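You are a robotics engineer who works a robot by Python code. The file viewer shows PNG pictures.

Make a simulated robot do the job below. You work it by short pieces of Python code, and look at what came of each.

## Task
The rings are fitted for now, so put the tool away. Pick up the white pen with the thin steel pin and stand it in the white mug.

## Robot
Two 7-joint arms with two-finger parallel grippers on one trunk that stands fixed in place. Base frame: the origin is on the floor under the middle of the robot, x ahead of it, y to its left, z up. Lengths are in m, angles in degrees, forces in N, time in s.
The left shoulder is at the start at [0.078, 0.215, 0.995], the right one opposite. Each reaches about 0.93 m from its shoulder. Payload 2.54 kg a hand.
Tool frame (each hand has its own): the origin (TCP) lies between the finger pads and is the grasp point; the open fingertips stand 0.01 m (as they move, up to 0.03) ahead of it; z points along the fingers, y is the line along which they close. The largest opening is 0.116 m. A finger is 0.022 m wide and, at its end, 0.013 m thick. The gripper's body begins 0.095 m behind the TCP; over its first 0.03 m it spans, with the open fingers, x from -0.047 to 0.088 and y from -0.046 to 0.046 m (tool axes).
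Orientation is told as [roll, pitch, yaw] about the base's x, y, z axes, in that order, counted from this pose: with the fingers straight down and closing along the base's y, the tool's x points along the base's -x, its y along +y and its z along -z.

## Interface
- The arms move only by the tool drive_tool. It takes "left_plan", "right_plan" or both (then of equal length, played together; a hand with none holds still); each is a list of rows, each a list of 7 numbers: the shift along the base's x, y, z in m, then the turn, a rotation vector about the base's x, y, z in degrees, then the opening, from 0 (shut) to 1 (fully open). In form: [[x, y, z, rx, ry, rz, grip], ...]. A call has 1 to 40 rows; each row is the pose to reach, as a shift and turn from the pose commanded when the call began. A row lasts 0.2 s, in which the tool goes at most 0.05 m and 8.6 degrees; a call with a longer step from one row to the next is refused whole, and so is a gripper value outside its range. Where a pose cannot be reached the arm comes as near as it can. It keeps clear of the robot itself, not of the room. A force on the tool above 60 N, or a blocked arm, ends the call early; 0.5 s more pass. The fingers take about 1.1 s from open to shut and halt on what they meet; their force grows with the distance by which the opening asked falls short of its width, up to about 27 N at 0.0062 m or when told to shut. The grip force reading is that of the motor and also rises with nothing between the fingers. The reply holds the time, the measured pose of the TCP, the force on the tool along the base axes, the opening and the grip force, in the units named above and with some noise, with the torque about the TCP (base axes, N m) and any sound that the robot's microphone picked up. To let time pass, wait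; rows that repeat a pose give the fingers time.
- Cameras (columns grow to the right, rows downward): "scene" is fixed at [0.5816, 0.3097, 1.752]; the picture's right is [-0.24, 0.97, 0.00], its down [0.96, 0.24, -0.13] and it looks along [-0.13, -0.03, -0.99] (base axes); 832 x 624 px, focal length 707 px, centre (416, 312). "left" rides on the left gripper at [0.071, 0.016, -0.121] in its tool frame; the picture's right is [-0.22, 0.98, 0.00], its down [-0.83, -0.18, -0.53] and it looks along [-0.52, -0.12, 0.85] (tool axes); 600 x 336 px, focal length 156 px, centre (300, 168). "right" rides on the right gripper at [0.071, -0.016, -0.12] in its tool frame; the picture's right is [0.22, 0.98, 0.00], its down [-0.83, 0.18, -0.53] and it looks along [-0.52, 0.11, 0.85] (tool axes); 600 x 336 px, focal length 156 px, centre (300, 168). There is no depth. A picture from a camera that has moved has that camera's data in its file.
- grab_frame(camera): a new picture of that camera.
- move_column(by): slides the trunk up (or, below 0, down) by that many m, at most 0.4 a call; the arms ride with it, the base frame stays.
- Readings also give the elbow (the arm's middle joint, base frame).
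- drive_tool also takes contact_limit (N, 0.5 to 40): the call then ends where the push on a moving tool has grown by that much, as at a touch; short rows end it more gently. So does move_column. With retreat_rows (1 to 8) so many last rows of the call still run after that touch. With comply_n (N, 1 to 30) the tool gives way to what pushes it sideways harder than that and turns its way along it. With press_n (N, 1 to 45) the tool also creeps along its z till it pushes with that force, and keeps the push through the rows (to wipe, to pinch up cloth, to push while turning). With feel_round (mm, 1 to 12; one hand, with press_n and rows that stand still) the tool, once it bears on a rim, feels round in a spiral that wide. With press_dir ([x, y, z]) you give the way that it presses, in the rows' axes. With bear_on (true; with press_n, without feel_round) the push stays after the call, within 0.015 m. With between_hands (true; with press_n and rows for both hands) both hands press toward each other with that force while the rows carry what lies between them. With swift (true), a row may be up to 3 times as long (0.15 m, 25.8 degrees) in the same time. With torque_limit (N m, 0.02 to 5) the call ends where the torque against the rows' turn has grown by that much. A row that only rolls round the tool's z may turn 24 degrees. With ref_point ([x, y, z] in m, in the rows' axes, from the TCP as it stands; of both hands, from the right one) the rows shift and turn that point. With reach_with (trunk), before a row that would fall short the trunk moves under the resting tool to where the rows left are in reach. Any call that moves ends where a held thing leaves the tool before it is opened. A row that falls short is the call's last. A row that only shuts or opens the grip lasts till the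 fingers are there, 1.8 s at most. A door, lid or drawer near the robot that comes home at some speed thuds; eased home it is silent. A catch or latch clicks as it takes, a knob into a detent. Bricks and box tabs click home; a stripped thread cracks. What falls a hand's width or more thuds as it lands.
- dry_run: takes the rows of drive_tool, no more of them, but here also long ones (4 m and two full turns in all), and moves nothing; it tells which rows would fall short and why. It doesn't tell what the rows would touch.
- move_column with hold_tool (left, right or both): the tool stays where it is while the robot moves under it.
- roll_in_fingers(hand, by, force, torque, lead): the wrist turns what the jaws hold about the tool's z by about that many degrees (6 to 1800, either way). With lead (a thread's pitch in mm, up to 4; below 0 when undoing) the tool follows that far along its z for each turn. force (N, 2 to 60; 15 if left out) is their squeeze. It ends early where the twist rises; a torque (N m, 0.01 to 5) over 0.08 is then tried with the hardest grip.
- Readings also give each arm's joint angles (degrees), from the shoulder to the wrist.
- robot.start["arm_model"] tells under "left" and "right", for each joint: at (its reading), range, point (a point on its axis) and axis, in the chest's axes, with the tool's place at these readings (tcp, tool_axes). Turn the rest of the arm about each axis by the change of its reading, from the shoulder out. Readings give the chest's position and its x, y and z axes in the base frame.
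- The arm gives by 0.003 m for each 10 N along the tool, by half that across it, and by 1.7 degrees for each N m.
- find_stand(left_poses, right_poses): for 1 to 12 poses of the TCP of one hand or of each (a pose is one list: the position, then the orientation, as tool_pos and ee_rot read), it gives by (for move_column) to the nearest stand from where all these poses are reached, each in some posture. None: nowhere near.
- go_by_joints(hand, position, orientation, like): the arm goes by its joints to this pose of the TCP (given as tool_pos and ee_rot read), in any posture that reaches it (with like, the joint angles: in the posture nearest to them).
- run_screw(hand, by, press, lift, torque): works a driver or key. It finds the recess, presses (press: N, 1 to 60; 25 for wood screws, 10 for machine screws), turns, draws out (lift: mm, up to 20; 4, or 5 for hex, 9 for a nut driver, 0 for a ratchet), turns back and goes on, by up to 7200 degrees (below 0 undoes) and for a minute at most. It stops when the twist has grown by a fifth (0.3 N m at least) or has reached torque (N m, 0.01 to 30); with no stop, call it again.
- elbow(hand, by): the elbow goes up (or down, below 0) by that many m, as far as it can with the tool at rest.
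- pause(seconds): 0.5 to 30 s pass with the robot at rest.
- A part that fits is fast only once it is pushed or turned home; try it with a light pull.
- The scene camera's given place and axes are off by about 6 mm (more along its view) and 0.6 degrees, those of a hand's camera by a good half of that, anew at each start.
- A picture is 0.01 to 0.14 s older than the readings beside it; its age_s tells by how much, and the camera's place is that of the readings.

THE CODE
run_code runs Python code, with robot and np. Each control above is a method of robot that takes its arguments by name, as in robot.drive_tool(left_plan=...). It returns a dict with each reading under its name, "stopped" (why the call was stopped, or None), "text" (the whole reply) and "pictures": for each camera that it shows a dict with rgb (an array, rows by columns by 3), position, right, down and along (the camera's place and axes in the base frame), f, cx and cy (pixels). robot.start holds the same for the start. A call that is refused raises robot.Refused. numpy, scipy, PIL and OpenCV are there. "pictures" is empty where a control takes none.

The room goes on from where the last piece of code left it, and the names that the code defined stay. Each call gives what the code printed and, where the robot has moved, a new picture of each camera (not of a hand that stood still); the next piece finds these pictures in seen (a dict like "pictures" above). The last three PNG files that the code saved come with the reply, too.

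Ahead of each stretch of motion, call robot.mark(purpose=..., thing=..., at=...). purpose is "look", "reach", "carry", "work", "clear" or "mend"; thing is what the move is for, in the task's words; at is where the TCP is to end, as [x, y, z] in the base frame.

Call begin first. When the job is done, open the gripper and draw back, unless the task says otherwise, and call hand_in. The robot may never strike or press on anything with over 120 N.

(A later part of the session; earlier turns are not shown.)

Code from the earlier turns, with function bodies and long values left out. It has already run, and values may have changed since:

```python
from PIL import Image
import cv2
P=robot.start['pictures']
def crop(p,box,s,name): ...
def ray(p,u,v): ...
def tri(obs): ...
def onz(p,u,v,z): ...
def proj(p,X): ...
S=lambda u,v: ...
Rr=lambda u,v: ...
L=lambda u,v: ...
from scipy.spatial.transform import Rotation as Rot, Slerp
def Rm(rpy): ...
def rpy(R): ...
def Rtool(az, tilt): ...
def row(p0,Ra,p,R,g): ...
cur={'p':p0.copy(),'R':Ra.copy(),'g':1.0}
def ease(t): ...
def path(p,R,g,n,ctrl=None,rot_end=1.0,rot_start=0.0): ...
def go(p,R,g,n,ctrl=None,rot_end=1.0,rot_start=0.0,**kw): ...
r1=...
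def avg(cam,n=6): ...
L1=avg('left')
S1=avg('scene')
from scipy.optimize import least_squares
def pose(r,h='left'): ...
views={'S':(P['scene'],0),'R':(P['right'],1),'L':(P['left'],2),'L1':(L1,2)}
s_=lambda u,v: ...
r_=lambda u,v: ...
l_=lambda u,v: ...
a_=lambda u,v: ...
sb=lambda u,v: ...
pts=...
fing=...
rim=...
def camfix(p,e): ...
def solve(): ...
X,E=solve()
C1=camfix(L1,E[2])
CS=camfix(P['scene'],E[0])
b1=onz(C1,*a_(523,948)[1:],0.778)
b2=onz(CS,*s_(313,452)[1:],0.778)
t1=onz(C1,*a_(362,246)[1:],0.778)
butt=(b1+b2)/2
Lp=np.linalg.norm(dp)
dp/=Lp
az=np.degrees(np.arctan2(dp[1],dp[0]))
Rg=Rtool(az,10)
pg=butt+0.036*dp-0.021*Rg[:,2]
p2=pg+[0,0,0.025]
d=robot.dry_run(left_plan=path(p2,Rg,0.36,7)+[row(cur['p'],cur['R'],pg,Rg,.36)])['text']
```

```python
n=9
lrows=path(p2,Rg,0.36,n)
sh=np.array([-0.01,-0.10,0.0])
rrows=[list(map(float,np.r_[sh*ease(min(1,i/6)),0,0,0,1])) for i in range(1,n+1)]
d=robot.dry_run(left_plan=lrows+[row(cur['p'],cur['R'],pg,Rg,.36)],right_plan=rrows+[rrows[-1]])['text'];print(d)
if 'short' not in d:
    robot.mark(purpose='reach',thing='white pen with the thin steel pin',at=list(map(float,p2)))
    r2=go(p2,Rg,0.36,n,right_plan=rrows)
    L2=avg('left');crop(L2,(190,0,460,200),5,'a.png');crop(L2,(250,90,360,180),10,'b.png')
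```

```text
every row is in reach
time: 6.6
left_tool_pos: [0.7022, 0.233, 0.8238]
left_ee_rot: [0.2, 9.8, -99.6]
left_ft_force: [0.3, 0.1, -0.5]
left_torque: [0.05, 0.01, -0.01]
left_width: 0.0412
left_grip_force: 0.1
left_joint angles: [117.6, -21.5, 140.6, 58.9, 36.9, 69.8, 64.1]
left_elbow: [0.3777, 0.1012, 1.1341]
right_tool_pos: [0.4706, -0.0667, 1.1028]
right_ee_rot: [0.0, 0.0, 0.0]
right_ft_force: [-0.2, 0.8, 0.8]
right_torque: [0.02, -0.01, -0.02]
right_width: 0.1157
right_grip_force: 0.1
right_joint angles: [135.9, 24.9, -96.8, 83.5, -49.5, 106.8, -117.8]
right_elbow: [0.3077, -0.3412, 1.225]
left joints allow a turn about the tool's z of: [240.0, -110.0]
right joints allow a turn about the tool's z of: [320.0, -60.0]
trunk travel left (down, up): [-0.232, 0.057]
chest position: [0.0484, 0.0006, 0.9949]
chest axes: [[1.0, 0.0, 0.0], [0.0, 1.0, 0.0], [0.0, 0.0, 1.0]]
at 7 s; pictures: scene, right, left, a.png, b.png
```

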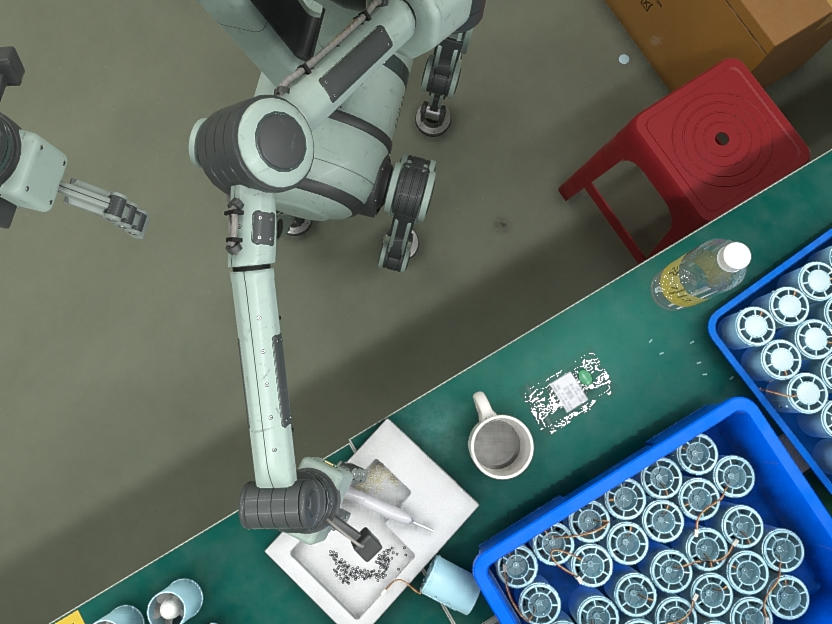

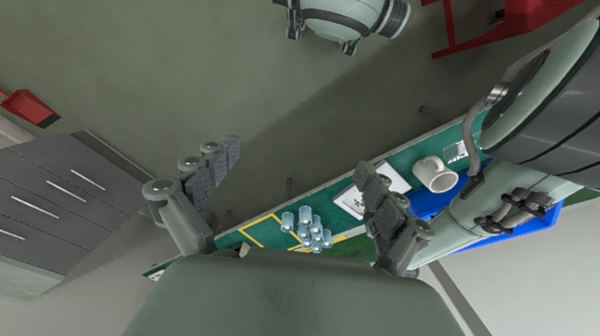

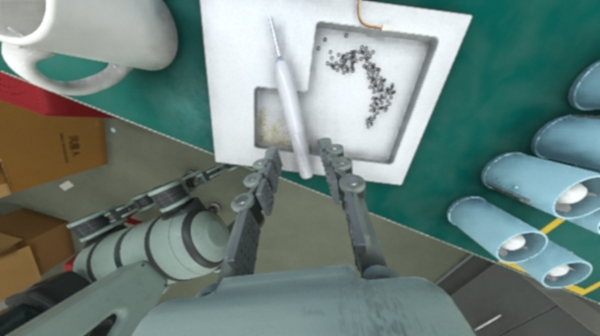

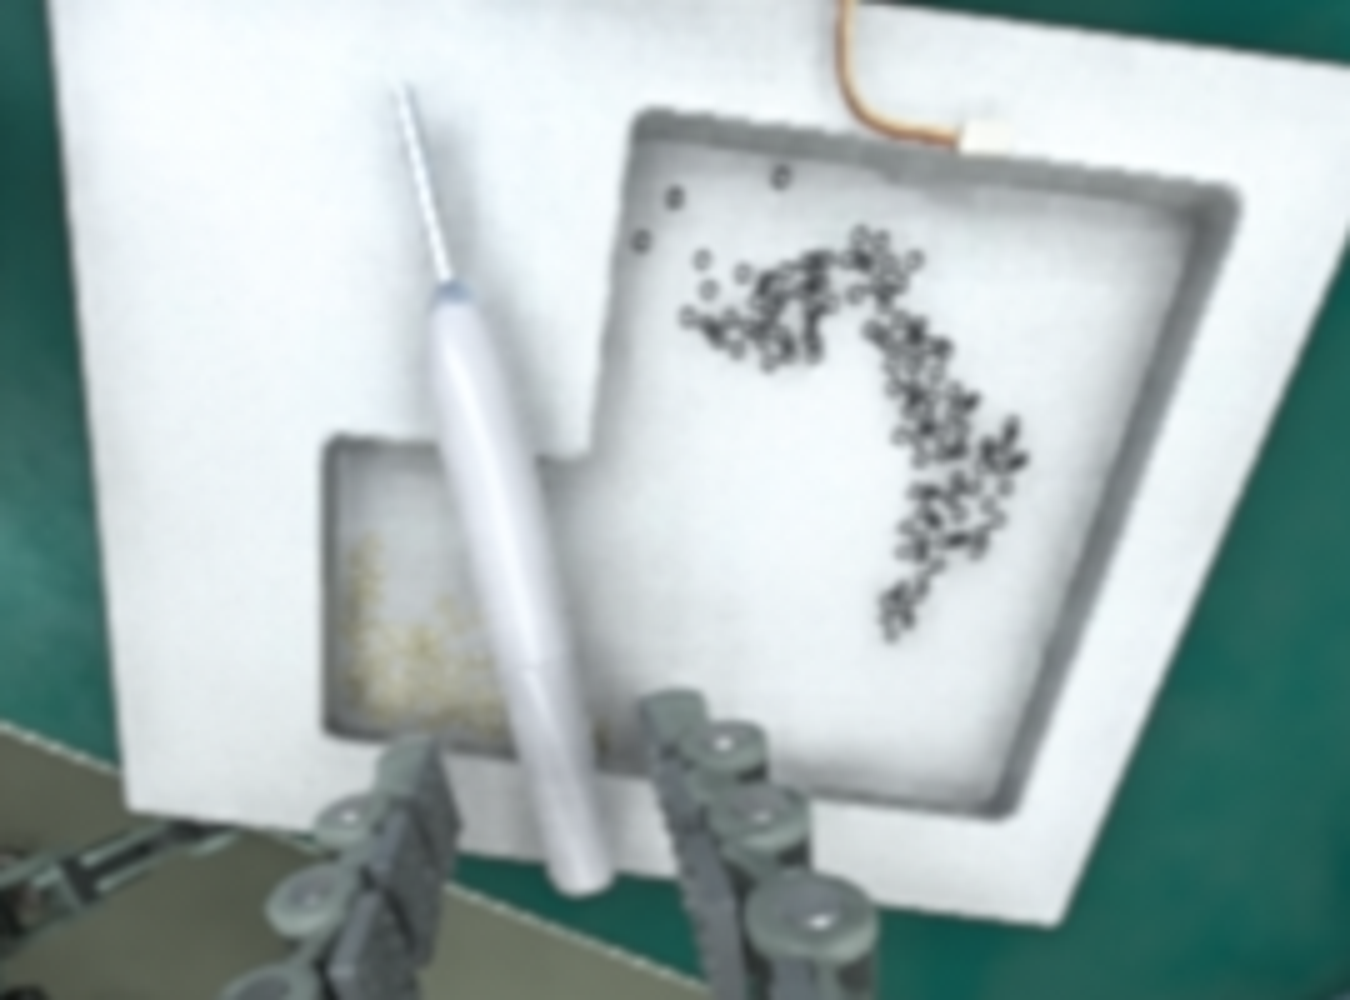

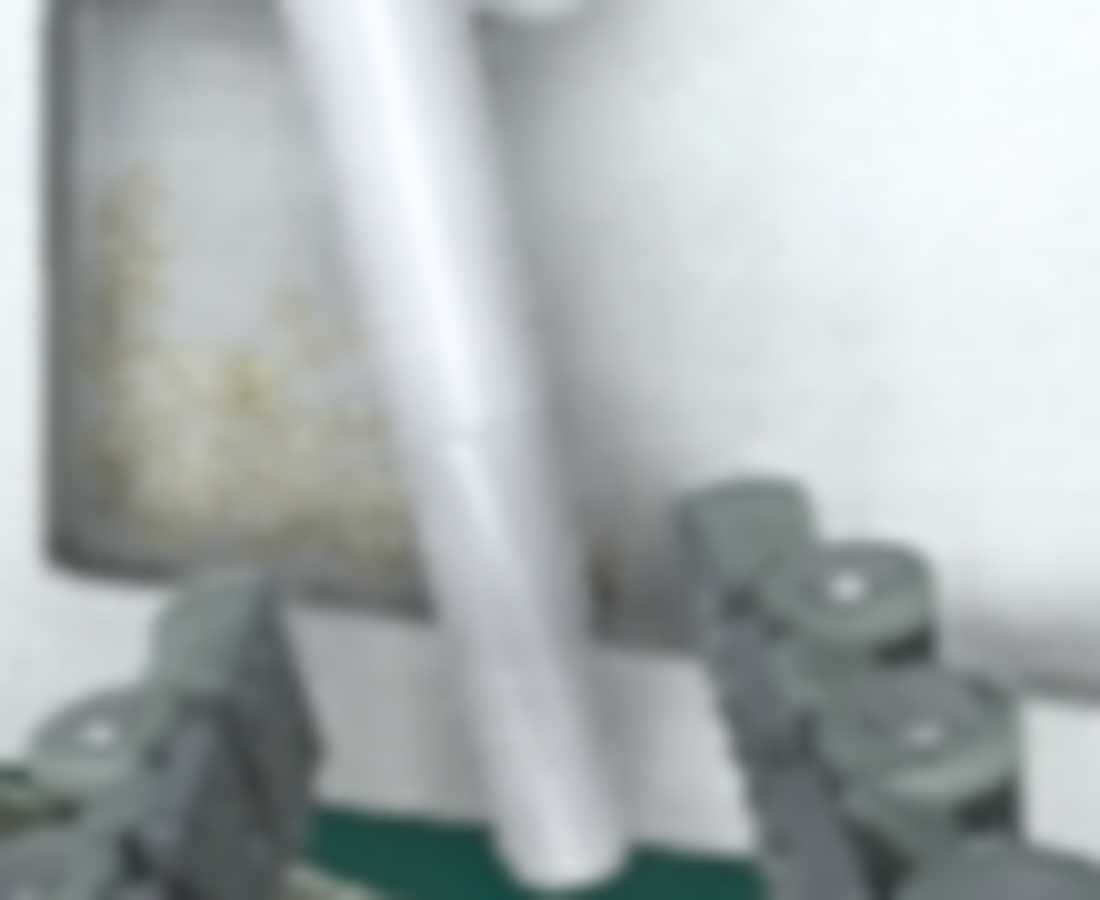

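```python
views['L2']=(L2,2);b_=lambda u,v:('L2',190+u/5,v/5)
for n_,uv in {'c_near':(129,809),'c_right':(1058,927),'butt':(583,884),'nose':(451,283),'tip':(401,85),'ring1':(641,241),'ring2':(674,197),'ring3':(781,177),'plug':(987,137)}.items(): pts[n_].append(b_(*uv))
X,E=solve()
C2=camfix(L2,E[2]);pp,RR=pose(r2)
zc=X['c_near'][2]+0.007
for a,b in [((437,620),(588,600)),((395,440),(548,420)),((495,850),(628,840))]:
    A=onz(C2,250+a[0]/10,90+a[1]/10,zc);B=onz(C2,250+b[0]/10,90+b[1]/10,zc)
    print(RR.T@(A-pp),RR.T@(B-pp),(A+B)/2)
```

```text
cost 28.10151517102321 n 70 zt 0.0251 0.0027 rim r 0.0379
[[-0.0004 -0.0016 -0.0079]
 [ 0.0002  0.0009 -0.0002]
 [ 0.001  -0.0021 -0.0002]] [[ 0.94 -0.8  -0.4 ]
 [-0.07 -0.04  0.09]
 [ 0.02 -0.27 -0.11]]
c_near [0.5939 0.2582 0.7703] [0.0006 0.0007 0.0022]
c_right [0.8069 0.1426 0.7705] [0.0009 0.0011 0.0023]
c_left [0.6754 0.4092 0.7703] [0.0009 0.001  0.0023]
c_far [0.8894 0.2934 0.7704] [0.0013 0.0013 0.0023]
butt [0.6979 0.2036 0.7848] [0.0007 0.001  0.0029]
nose [0.718  0.3274 0.7776] [0.0007 0.001  0.0033]
tip [0.7224 0.3582 0.7751] [0.0007 0.001  0.0028]
ring1 [0.7577 0.3259 0.7508] [0.0009 0.0011 0.0044]
ring2 [0.7665 0.3303 0.7512] [0.001  0.0011 0.0042]
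ring3 [0.7879 0.3254 0.7499] [0.0012 0.0011 0.0041]
plug [0.8182 0.3128 0.7685] [0.0012 0.0011 0.0032]
mug [0.5911 0.4133 0.844 ] [0.0008 0.0009 0.0021]
seam [0.637  0.2142 0.7546] [0.0009 0.0009 0.0036]
cap [0.3167 0.6029 0.9752] [0.0015 0.0033 0.0063]
[-0.8 -0.2  0.4  0.9  0.7 -0.3 -0.5  0.4  0.1 -0.4 -1.2 -0.5 -0.2  0.7
  1.2 -0.9 -1.9 -0.7  1.3 -0.3 -0.3  0.  -0.2 -0.1 -0.3 -0.3 -0.6 -0.7
  0.1 -0.2 -1.1  0.4 -1.2 -1.2  0.1  0.2  0.  -0.2  0.3  0.4 -0.1 -0.3
  0.4 -0.8 -0.8  1.5  1.2 -1.1  0.6 -0.4 -0.5  1.1  0.9 -0.6  0.8 -0.7
 -0.3  1.1  1.  -0.6  0.6  0.  -0.3  0.9  0.5 -0.3 -0.4  0.6 -0.4  0.6
 -0.3 -0.4  0.5  0.3 -0.1 -0.  -0.2  0.5  0.3  0.4  0.2 -1.1 -1.1  0.7
 -0.3  0.1  0.2 -0.1  0.3  0.  -1.3  0.6  0.6 -0.3 -0.1  1.4  0.5 -0.2
 -0.2 -0.1 -0.7 -0.6 -0.1  0.2  0.5  0.6 -0.1  0.3 -0.1 -0.2  0.2 -0.1
  0.1 -0.1 -0.4 -1.   1.9 -1.6 -0.8  0.1  0.4 -0.1 -0.2 -0.1  0.3  0.4
 -0.8 -0.1  0.1 -0.9 -0.4 -0.2]
[-0.00642722 -0.00890445  0.04606414] [-0.00752385  0.00895721  0.04593707] [0.70254376 0.23391137 0.7772837 ]
[ 0.0147359  -0.00883188  0.04971992] [0.01345236 0.00848293 0.04955866] [0.70592403 0.25502498 0.7772837 ]
[-0.03652212 -0.00847496  0.04086732] [-0.03829184  0.00804031  0.04061928] [0.69713521 0.20350546 0.7772837 ]
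at 7 s; pictures: none, as the robot has not moved
```

```python
pg=np.array([0.7027,0.2335,0.799])
robot.mark(purpose='reach',thing='white pen with the thin steel pin',at=list(map(float,pg)))
r3=go(pg,Rg,0.27,5,contact_limit=3.0)
if r3['stopped'] is None:
    r4=go(pg,Rg,0.0,1)
    L3=avg('left');crop(L3,(230,0,370,200),6,'a.png')
```

```text
time: 8.4
left_tool_pos: [0.7034, 0.2338, 0.8024]
left_ee_rot: [-0.2, 9.8, -99.3]
left_ft_force: [-0.9, -0.6, 1.5]
left_torque: [0.0, 0.0, 0.01]
left_width: 0.0317
left_grip_force: 0.1
left_joint angles: [115.5, -21.5, 140.3, 58.8, 37.7, 68.2, 64.4]
left_elbow: [0.3816, 0.0969, 1.1237]
right_tool_pos: [0.4705, -0.0668, 1.1028]
right_ee_rot: [0.0, 0.0, 0.0]
right_ft_force: [0.6, 0.4, 1.1]
right_torque: [-0.01, 0.0, 0.0]
right_width: 0.1157
right_grip_force: 0.1
right_joint angles: [135.8, 24.9, -96.8, 83.5, -49.5, 106.8, -117.8]
right_elbow: [0.3077, -0.3412, 1.225]
left joints allow a turn about the tool's z of: [240.0, -110.0]
trunk travel left (down, up): [-0.231, 0.058]
chest position: [0.0483, 0.0006, 0.9948]
chest axes: [[1.0, 0.0, 0.0001], [0.0, 1.0, 0.0], [-0.0001, 0.0, 1.0]]
stopped in row 5 (left hand): the force on the tool changed by as much as was asked; the commanded pose now lies on the row's line, as far along as the tool got
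at 8 s; pictures: scene, left
```

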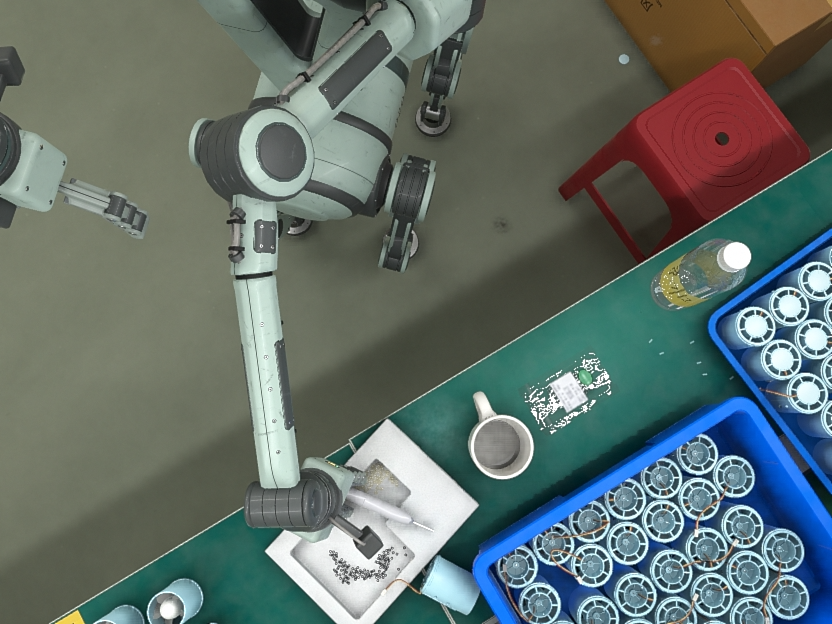

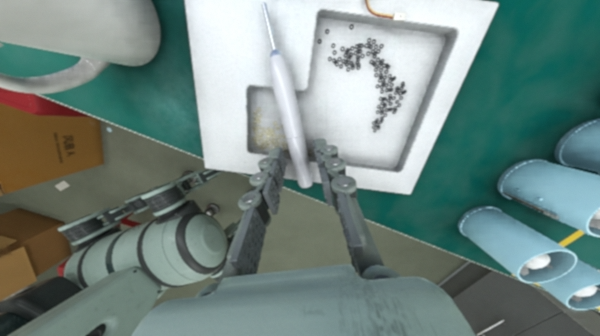

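```python
cur['p']=np.array([0.7027,0.2335,0.8022])
pg=cur['p']+[0,0,0.0015]
robot.mark(purpose='reach',thing='white pen with the thin steel pin',at=list(map(float,pg)))
r4=robot.drive_tool(left_plan=[[0,0,0.0015,0,0,0,0.22],[0,0,0.0015,0,0,0,0.0]]);print(r4['text'])
cur.update(p=pg.copy(),g=0.0)
L3=avg('left');crop(L3,(230,0,370,200),6,'a.png')
```

```text
time: 9.3
left_tool_pos: [0.7028, 0.2339, 0.8041]
left_ee_rot: [-0.2, 9.8, -99.3]
left_ft_force: [0.1, -0.3, -0.2]
left_torque: [0.02, 0.03, -0.02]
left_width: 0.0162
left_grip_force: 26.7
left_joint angles: [115.8, -21.7, 140.3, 59.2, 37.8, 68.2, 64.3]
left_elbow: [0.384, 0.0948, 1.1263]
right_tool_pos: [0.4706, -0.0666, 1.1028]
right_ee_rot: [0.0, 0.0, 0.0]
right_ft_force: [0.5, -0.2, 0.5]
right_torque: [0.02, 0.0, -0.01]
right_width: 0.1157
right_grip_force: 0.0
right_joint angles: [135.9, 24.9, -96.8, 83.5, -49.5, 106.8, -117.8]
right_elbow: [0.3077, -0.3412, 1.225]
left joints allow a turn about the tool's z of: [240.0, -110.0]
trunk travel left (down, up): [-0.231, 0.058]
chest position: [0.0484, 0.0006, 0.9948]
chest axes: [[1.0, 0.0, 0.0], [0.0, 1.0, 0.0], [0.0, 0.0, 1.0]]
at 9 s; pictures: scene, left, a.png
```

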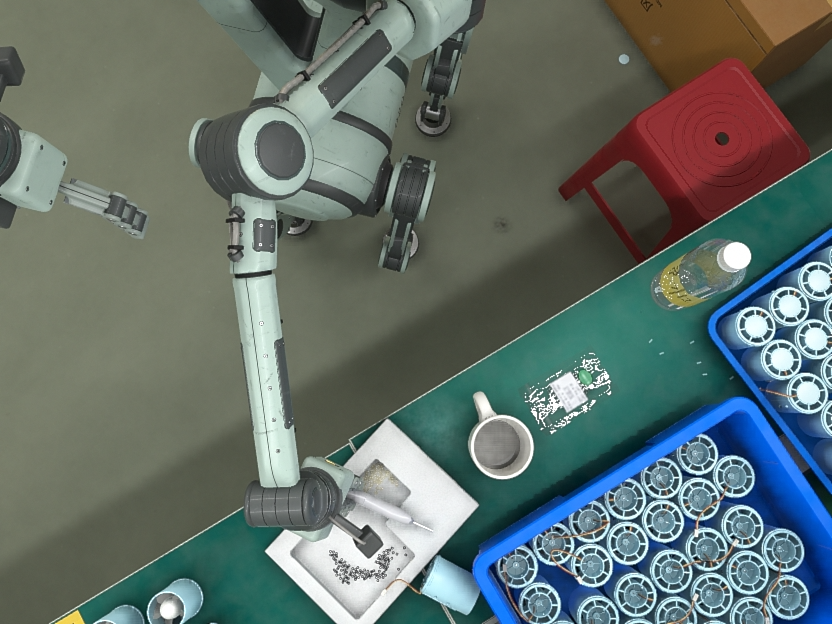

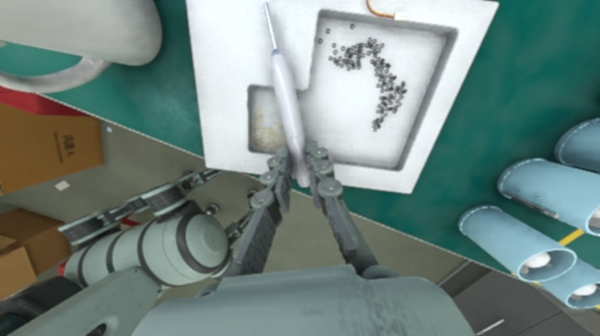

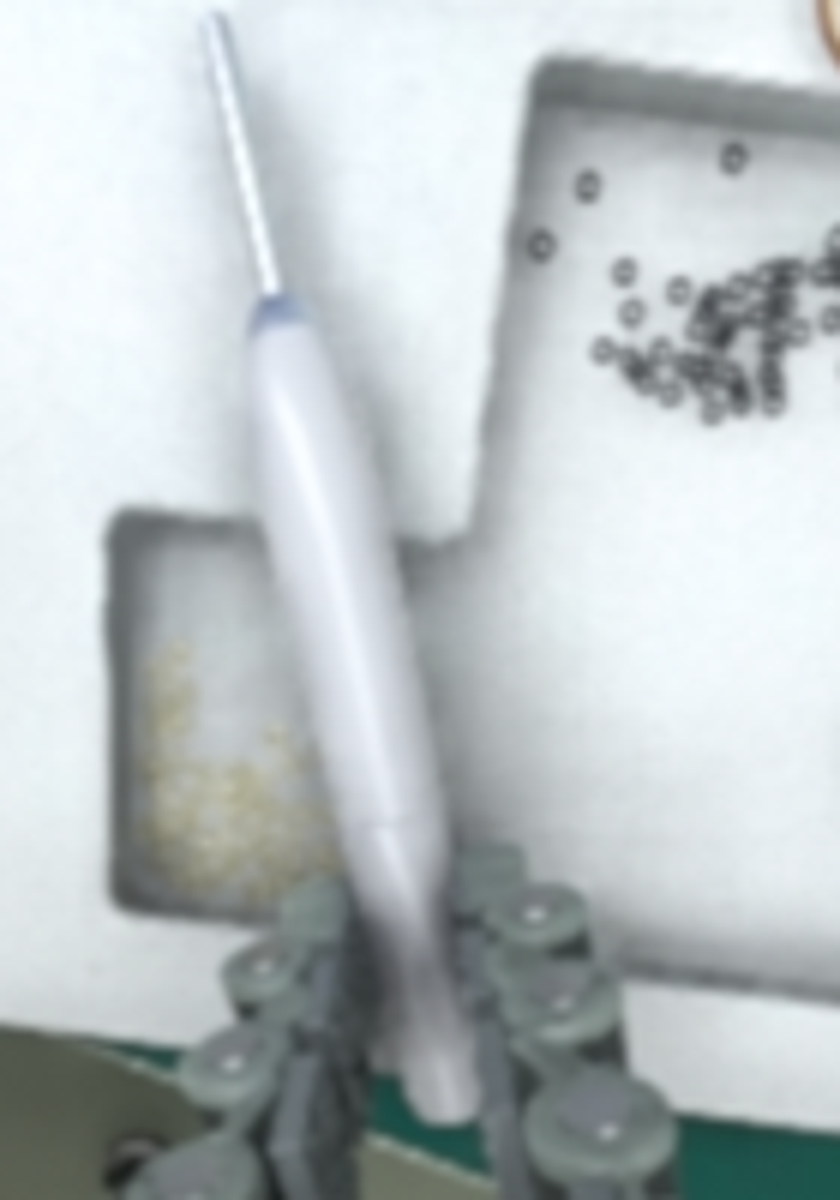

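```python
pp,RR=pose(r4)
tipT=RR.T@(np.array([0.7226,0.3577,0.779])-pp);buttT=RR.T@(np.array([0.6975,0.2015,0.779])-pp);print(tipT,buttT)
mug=np.array([0.5911,0.4133,0.845]);H=160;hd=np.array([np.cos(np.radians(H)),np.sin(np.radians(H)),0]);lean=20
t0=cur['p']+cur['R']@tipT;t3=mug+0.004*hd+[0,0,0.025]
ctrl=[t0,t0+[0,0,0.11],t3+[0.02,-0.01,0.07],t3]
n=22;rows=[]
for i in range(1,n+1):
    t=i/n;s=ease(t);sr=ease(np.clip((t-0.18)/0.8,0,1));q=ctrl
    while len(q)>1:q=[(1-s)*u+s*v for u,v in zip(q[:-1],q[1:])]
    Ri=Rtool(az+(H-az)*sr,10-(90-lean)*sr);pi_=q[0]-Ri@tipT
    rows.append(row(cur['p'],cur['R'],pi_,Ri,0.0))
def steps(rows):
    A=np.array([[0]*7]+rows,float);Rs=Rot.from_rotvec(A[:,3:6],degrees=True)
    return np.linalg.norm(np.diff(A[:,:3],axis=0),axis=1).max(),np.degrees((Rs[1:]*Rs[:-1].inv()).magnitude()).max()
while steps(rows)[1]>8.4:
    n+=1;rows=[]
    for i in range(1,n+1):
        t=i/n;s=ease(t);sr=ease(np.clip((t-0.18)/0.8,0,1));q=ctrl
        while len(q)>1:q=[(1-s)*u+s*v for u,v in zip(q[:-1],q[1:])]
        Ri=Rtool(az+(H-az)*sr,10-(90-lean)*sr);pi_=q[0]-Ri@tipT
        rows.append(row(cur['p'],cur['R'],pi_,Ri,0.0))
print(n,steps(rows),pi_)
d=robot.dry_run(left_plan=rows)['text'];print(d)
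if 'every row' in d:
    robot.mark(purpose='carry',thing='white pen with the thin steel pin',at=list(map(float,pi_)))
    r5=robot.drive_tool(left_plan=rows);print(r5['text']);cur.update(p=pi_.copy(),R=Ri.copy())
    L4=avg('left');S4=avg('scene');crop(L4,(180,0,400,200),5,'a.png');crop(S4,(420,350,600,530),6,'b.png')
```

```text
[ 0.11927079 -0.00030598  0.04607468] [-3.66238161e-02  7.24592765e-05  1.91455176e-02]
25 (np.float64(0.022169165022120133), np.float64(8.294442353483229)) [0.60598936 0.40820634 0.99632887]
every row is in reach
time: 14.8
left_tool_pos: [0.6048, 0.4088, 0.9968]
left_ee_rot: [-0.1, -59.9, -19.8]
left_ft_force: [-0.2, -0.4, -0.3]
left_torque: [0.01, 0.01, 0.0]
left_width: 0.0162
left_grip_force: 26.9
left_joint angles: [146.4, -3.2, 127.5, 107.1, 99.1, 71.4, 63.2]
left_elbow: [0.2818, 0.2124, 1.2809]
right_tool_pos: [0.4706, -0.0667, 1.1027]
right_ee_rot: [0.0, 0.0, 0.0]
right_ft_force: [-0.2, 0.0, -0.2]
right_torque: [-0.01, 0.0, -0.01]
right_width: 0.1157
right_grip_force: 0.1
right_joint angles: [135.8, 24.9, -96.8, 83.5, -49.5, 106.8, -117.7]
right_elbow: [0.3077, -0.3412, 1.225]
left joints allow a turn about the tool's z of: [250.0, -110.0]
trunk travel left (down, up): [-0.231, 0.058]
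chest position: [0.0484, 0.0006, 0.9952]
chest axes: [[1.0, 0.0, -0.0001], [0.0, 1.0, 0.0], [0.0001, 0.0, 1.0]]
at 15 s; pictures: scene, left, a.png, b.png
```

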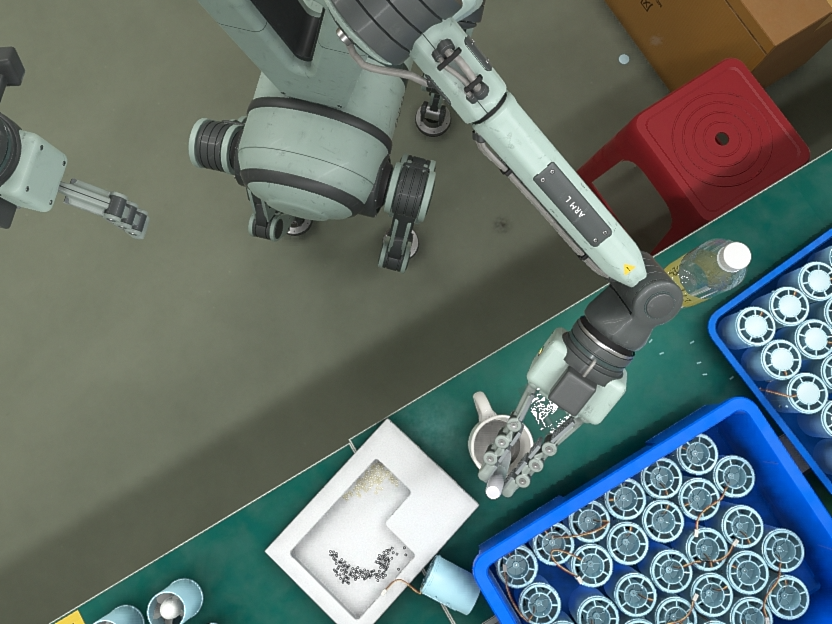

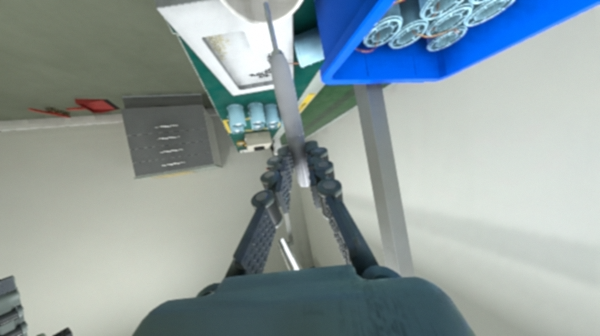

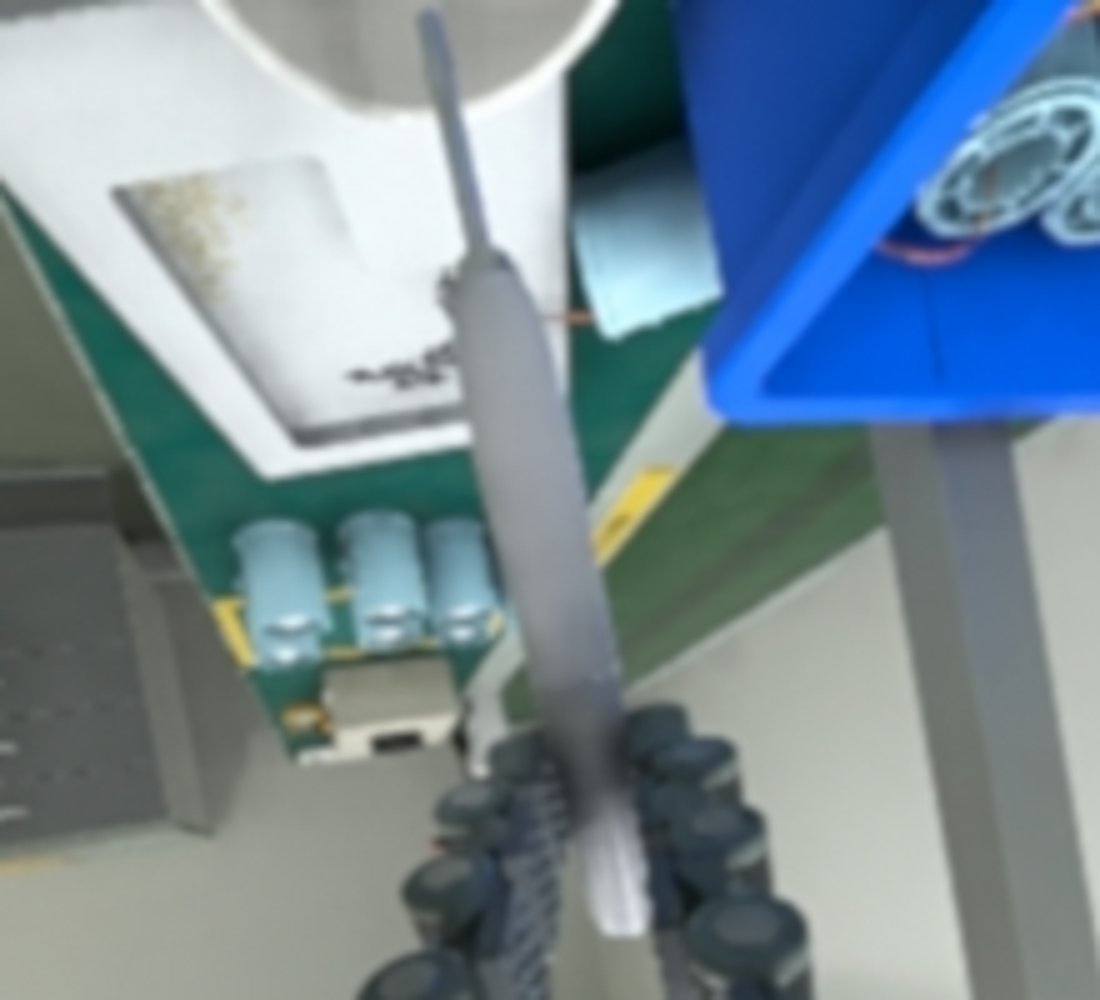

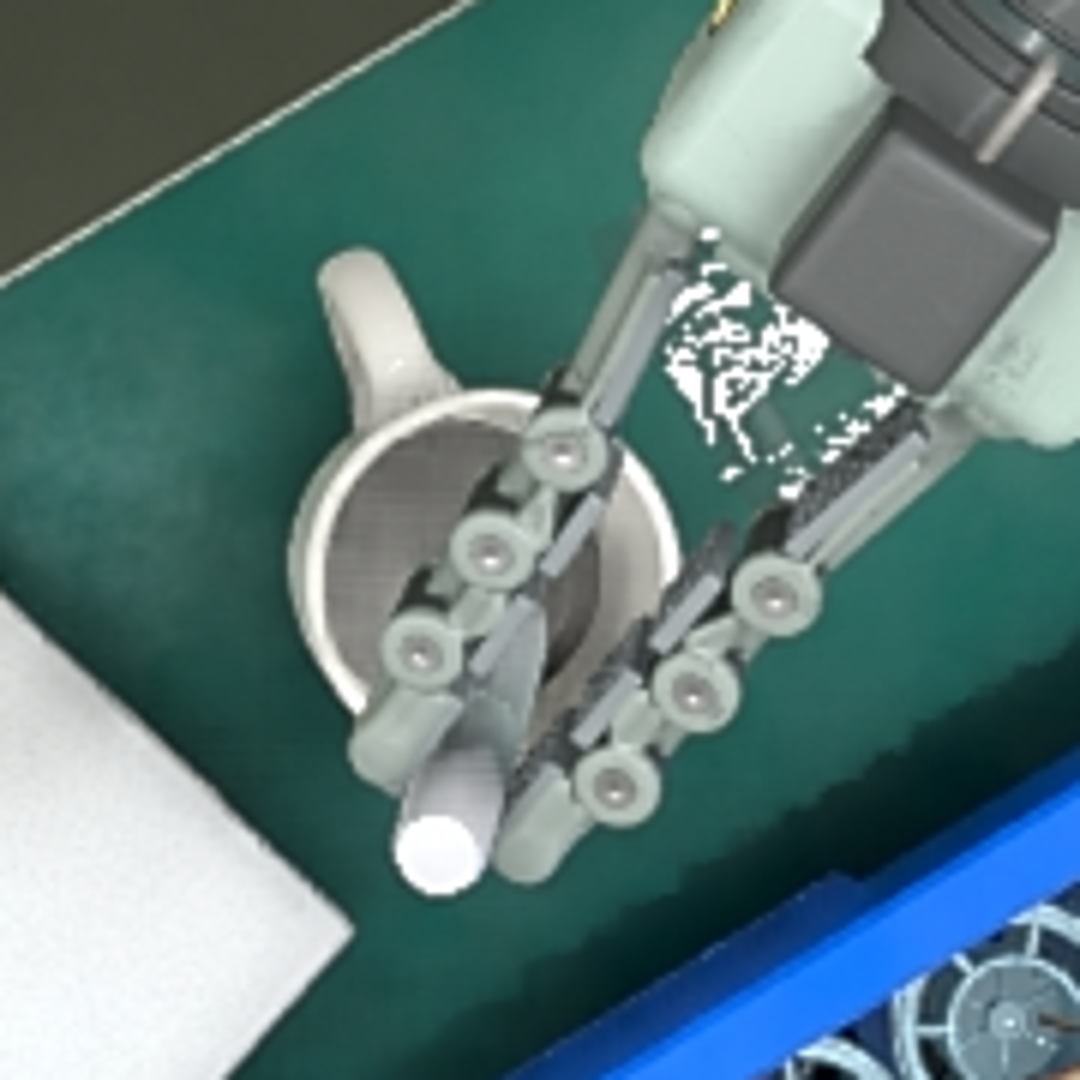

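```python
C4=camfix(L4,E[2]);CS=camfix(S4,E[0]);pp,RR=pose(r5)
print('tip',pp+RR@tipT,proj(C4,pp+RR@tipT),'seen',180+429/5,10/5)
print('butt',proj(CS,pp+RR@buttT),'seen',420+439/6,350+855/6, proj(C4,pp+RR@buttT),'seen',180+620/5,935/5)
for u,v in [(210,0),(270,65),(340,105),(410,116),(500,100),(560,60),(607,0)]:
    q=onz(C4,180+u/5,v/5,0.845);print(q.round(4),np.linalg.norm(q-mug).round(4))
# overlay of mug base circles on the side view
C1=camfix(L1,E[2]);im=cv2.resize(np.asarray(L1['rgb']).astype(np.uint8)[0:110,40:220],None,fx=6,fy=6,interpolation=cv2.INTER_CUBIC)
for z,r,c in[(0.845,0.038,(255,0,0)),(0.75,0.040,(255,255,0)),(0.76,0.040,(0,0,255))]:
    for a in np.arange(0,360,4):
        uv=(proj(C1,[mug[0]+r*np.cos(np.radians(a)),mug[1]+r*np.sin(np.radians(a)),z])-[40,0])*6
        cv2.circle(im,tuple(int(k) for k in uv),2,c,-1)
Image.fromarray(im).save('a.png')
```

```text
tip [0.58589428 0.4151958  0.87050607] [264.61527684   4.07367424] seen 265.8 2.0
butt [494.77263522 494.86947927] seen 493.1666666666667 492.5 [306.416364   185.48275662] seen 304.0 187.0
[0.5838 0.3767 0.845 ] 0.0374
[0.5971 0.3757 0.845 ] 0.0381
[0.6106 0.3799 0.845 ] 0.0387
[0.6209 0.3891 0.845 ] 0.0383
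[0.6294 0.4058 0.845 ] 0.0391
[0.6298 0.4199 0.845 ] 0.0393
[0.6254 0.4326 0.845 ] 0.0393
at 15 s; pictures: a.png
```

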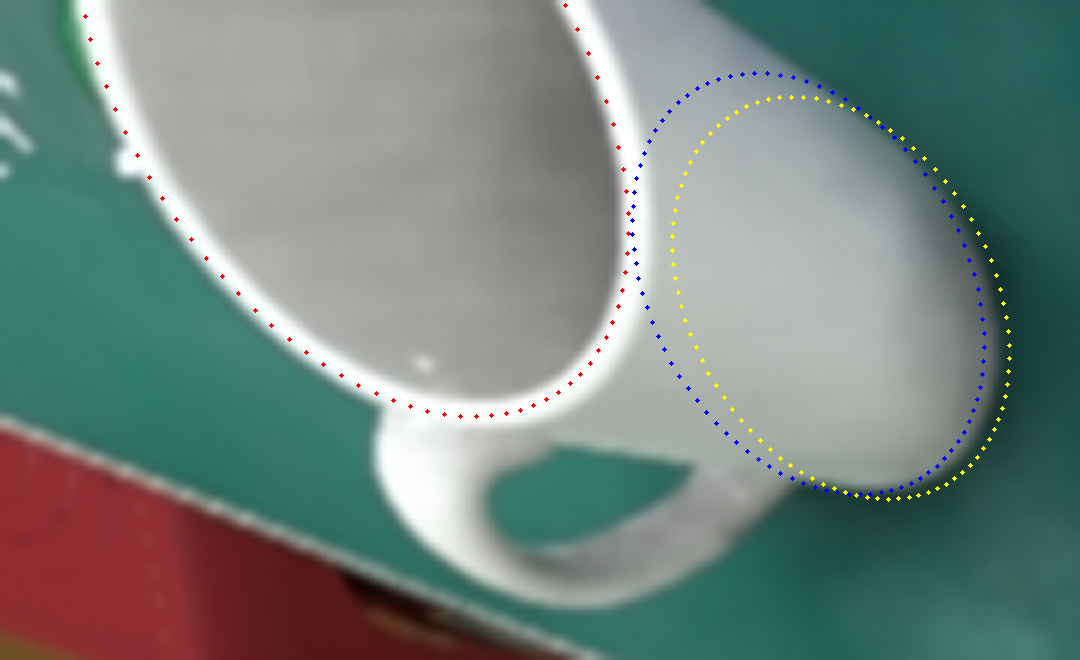

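```python
pA=cur['p']+0.004*hd+[0,0,-0.098];pB=pA+[0,0,-0.021]
d=robot.dry_run(left_plan=path(pB,cur['R'],0,10))['text'];print(d)
if 'every row' in d:
    robot.mark(purpose='carry',thing='white pen with the thin steel pin',at=list(map(float,pB)))
    r6=go(pA,cur['R'],0.0,9)
    if r6['stopped'] is None:
        r7=robot.drive_tool(left_plan=[[0,0,-0.0021*i,0,0,0,0] for i in range(1,11)],contact_limit=1.5);print(r7['text'])
        pp,RR=pose(r7);print('tip',pp+RR@tipT);cur['p'][2]=pp[2]
        L5=avg('left');S5=avg('scene');crop(L5,(180,0,400,200),5,'a.png');crop(S5,(420,350,600,530),6,'b.png')
```

```text
every row is in reach
time: 17.1
left_tool_pos: [0.604, 0.4087, 0.8988]
left_ee_rot: [-0.1, -59.9, -19.9]
left_ft_force: [-0.1, -0.6, -0.6]
left_torque: [-0.02, 0.02, 0.0]
left_width: 0.0162
left_grip_force: 27.4
left_joint angles: [137.7, 2.0, 132.4, 110.6, 108.5, 71.0, 48.9]
left_elbow: [0.3233, 0.2416, 1.2426]
right_tool_pos: [0.4706, -0.0667, 1.1028]
right_ee_rot: [0.0, 0.0, 0.0]
right_ft_force: [-0.6, 0.3, 0.7]
right_torque: [0.04, 0.02, -0.04]
right_width: 0.1157
right_grip_force: 0.0
right_joint angles: [135.8, 24.9, -96.8, 83.5, -49.5, 106.8, -117.7]
right_elbow: [0.3077, -0.3412, 1.225]
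left joints allow a turn about the tool's z of: [250.0, -120.0]
trunk travel left (down, up): [-0.231, 0.058]
chest position: [0.0484, 0.0006, 0.9952]
chest axes: [[1.0, 0.0, 0.0], [0.0, 1.0, 0.0], [0.0, 0.0, 1.0]]
time: 19.4
left_tool_pos: [0.6011, 0.4094, 0.8831]
left_ee_rot: [0.0, -59.9, -19.9]
left_ft_force: [0.5, 0.1, 1.3]
left_torque: [-0.01, -0.03, 0.01]
left_width: 0.0162
left_grip_force: 26.9
left_joint angles: [136.2, 2.9, 133.1, 111.0, 109.9, 71.2, 46.5]
left_elbow: [0.33, 0.2479, 1.2383]
right_tool_pos: [0.4705, -0.0667, 1.1028]
right_ee_rot: [0.0, 0.0, 0.0]
right_ft_force: [-0.5, 0.2, 0.7]
right_torque: [-0.02, -0.02, 0.01]
right_width: 0.1157
right_grip_force: 0.2
right_joint angles: [135.8, 24.9, -96.8, 83.5, -49.5, 106.8, -117.7]
right_elbow: [0.3077, -0.3412, 1.225]
left joints allow a turn about the tool's z of: [250.0, -130.0]
trunk travel left (down, up): [-0.232, 0.057]
chest position: [0.0484, 0.0006, 0.9952]
chest axes: [[1.0, 0.0, 0.0], [0.0, 1.0, 0.0], [0.0, 0.0, 1.0]]
stopped in row 9 (left hand): the force on the tool changed by as much as was asked; the commanded pose now lies on the row's line, as far along as the tool got
tip [0.58223333 0.41590423 0.75680576]
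at 19 s; pictures: scene, left, a.png, b.png
```

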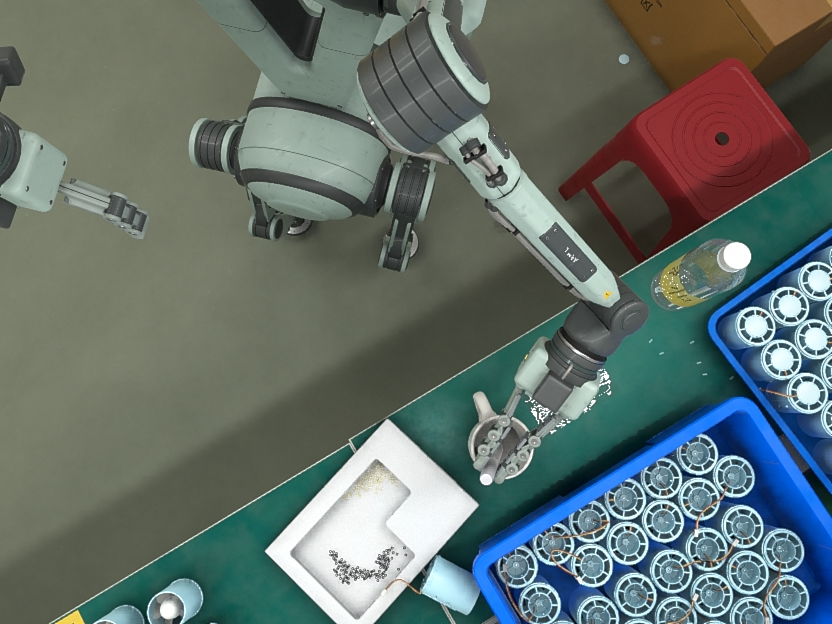

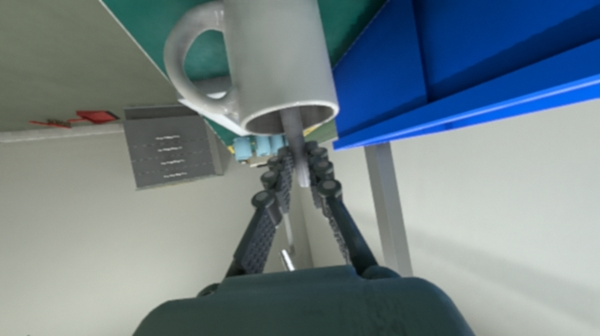

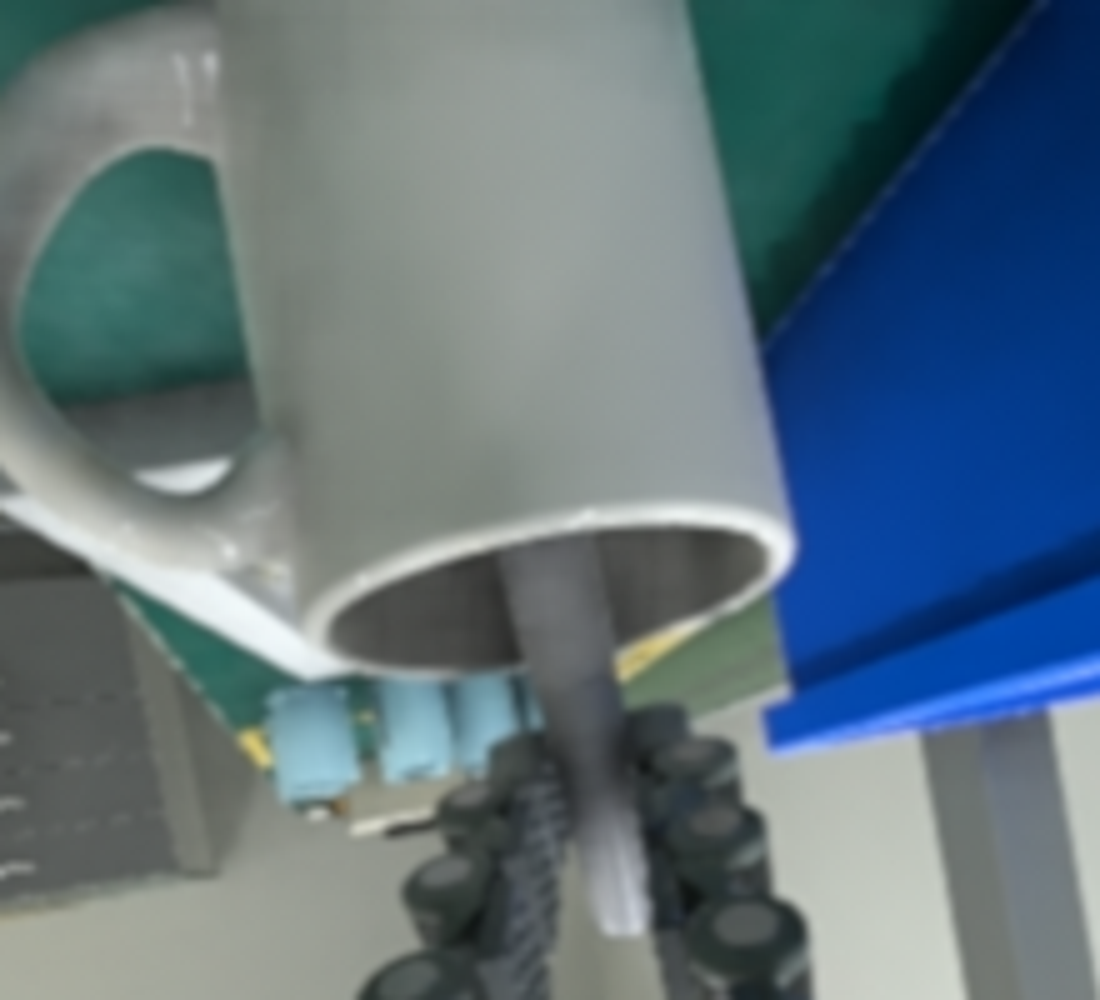

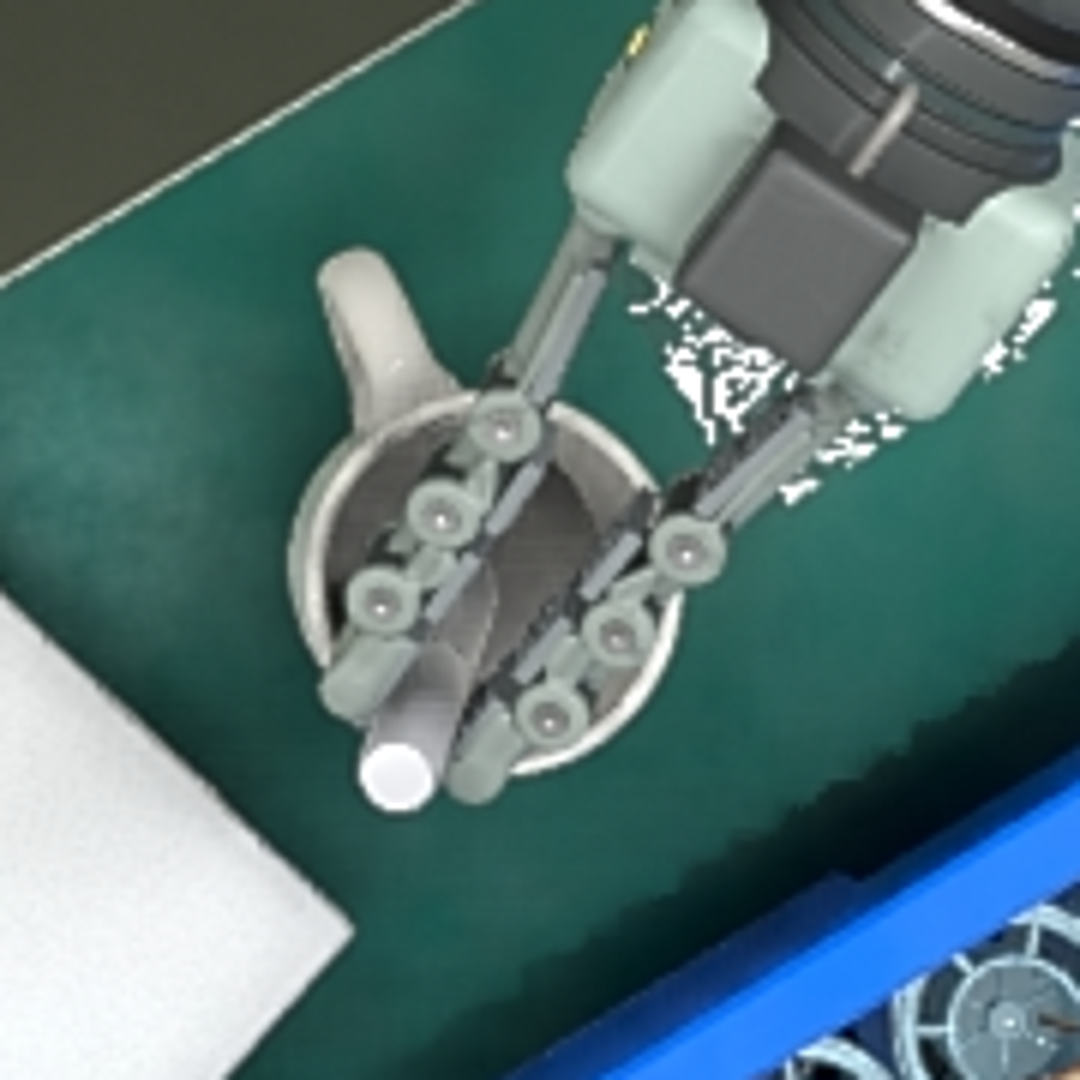

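```python
pe=cur['p']+[-0.085,0.0,0.11];c1=cur['p']-0.06*cur['R'][:,2]+[0,0,0.01]
cur['g']=0.42
rows=[[0,0,0,0,0,0,0.2],[0,0,0,0,0,0,0.42]]+path(pe,cur['R'],1.0,10,ctrl=[c1])
d=robot.dry_run(left_plan=rows)['text'];print(d)
if 'every row' in d:
    robot.mark(purpose='clear',thing='white pen with the thin steel pin',at=list(map(float,pe)))
    r8=robot.drive_tool(left_plan=rows);print(r8['text']);cur.update(p=pe,g=1.0)
    L6=avg('left');S6=avg('scene');crop(L6,(180,0,400,120),5,'a.png');crop(S6,(420,350,600,530),6,'b.png')
```

```text
every row is in reach
time: 23.0
left_tool_pos: [0.5143, 0.4087, 0.9918]
left_ee_rot: [0.0, -60.1, -20.1]
left_ft_force: [-0.5, -0.2, 0.4]
left_torque: [-0.01, 0.02, 0.02]
left_width: 0.1161
left_grip_force: 0.2
left_joint angles: [151.3, -4.7, 119.9, 120.4, 95.4, 78.5, 54.2]
left_elbow: [0.2563, 0.203, 1.2977]
right_tool_pos: [0.4705, -0.0666, 1.1028]
right_ee_rot: [0.0, 0.0, 0.0]
right_ft_force: [0.5, -0.4, -0.8]
right_torque: [0.02, -0.01, -0.02]
right_width: 0.1157
right_grip_force: 0.1
right_joint angles: [135.8, 24.9, -96.8, 83.5, -49.5, 106.8, -117.7]
right_elbow: [0.3077, -0.3412, 1.225]
left joints allow a turn about the tool's z of: [230.0, -110.0]
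trunk travel left (down, up): [-0.232, 0.057]
chest position: [0.0484, 0.0006, 0.9952]
chest axes: [[1.0, 0.0, 0.0], [0.0, 1.0, 0.0], [0.0, 0.0, 1.0]]
at 23 s; pictures: scene, left, a.png, b.png
```

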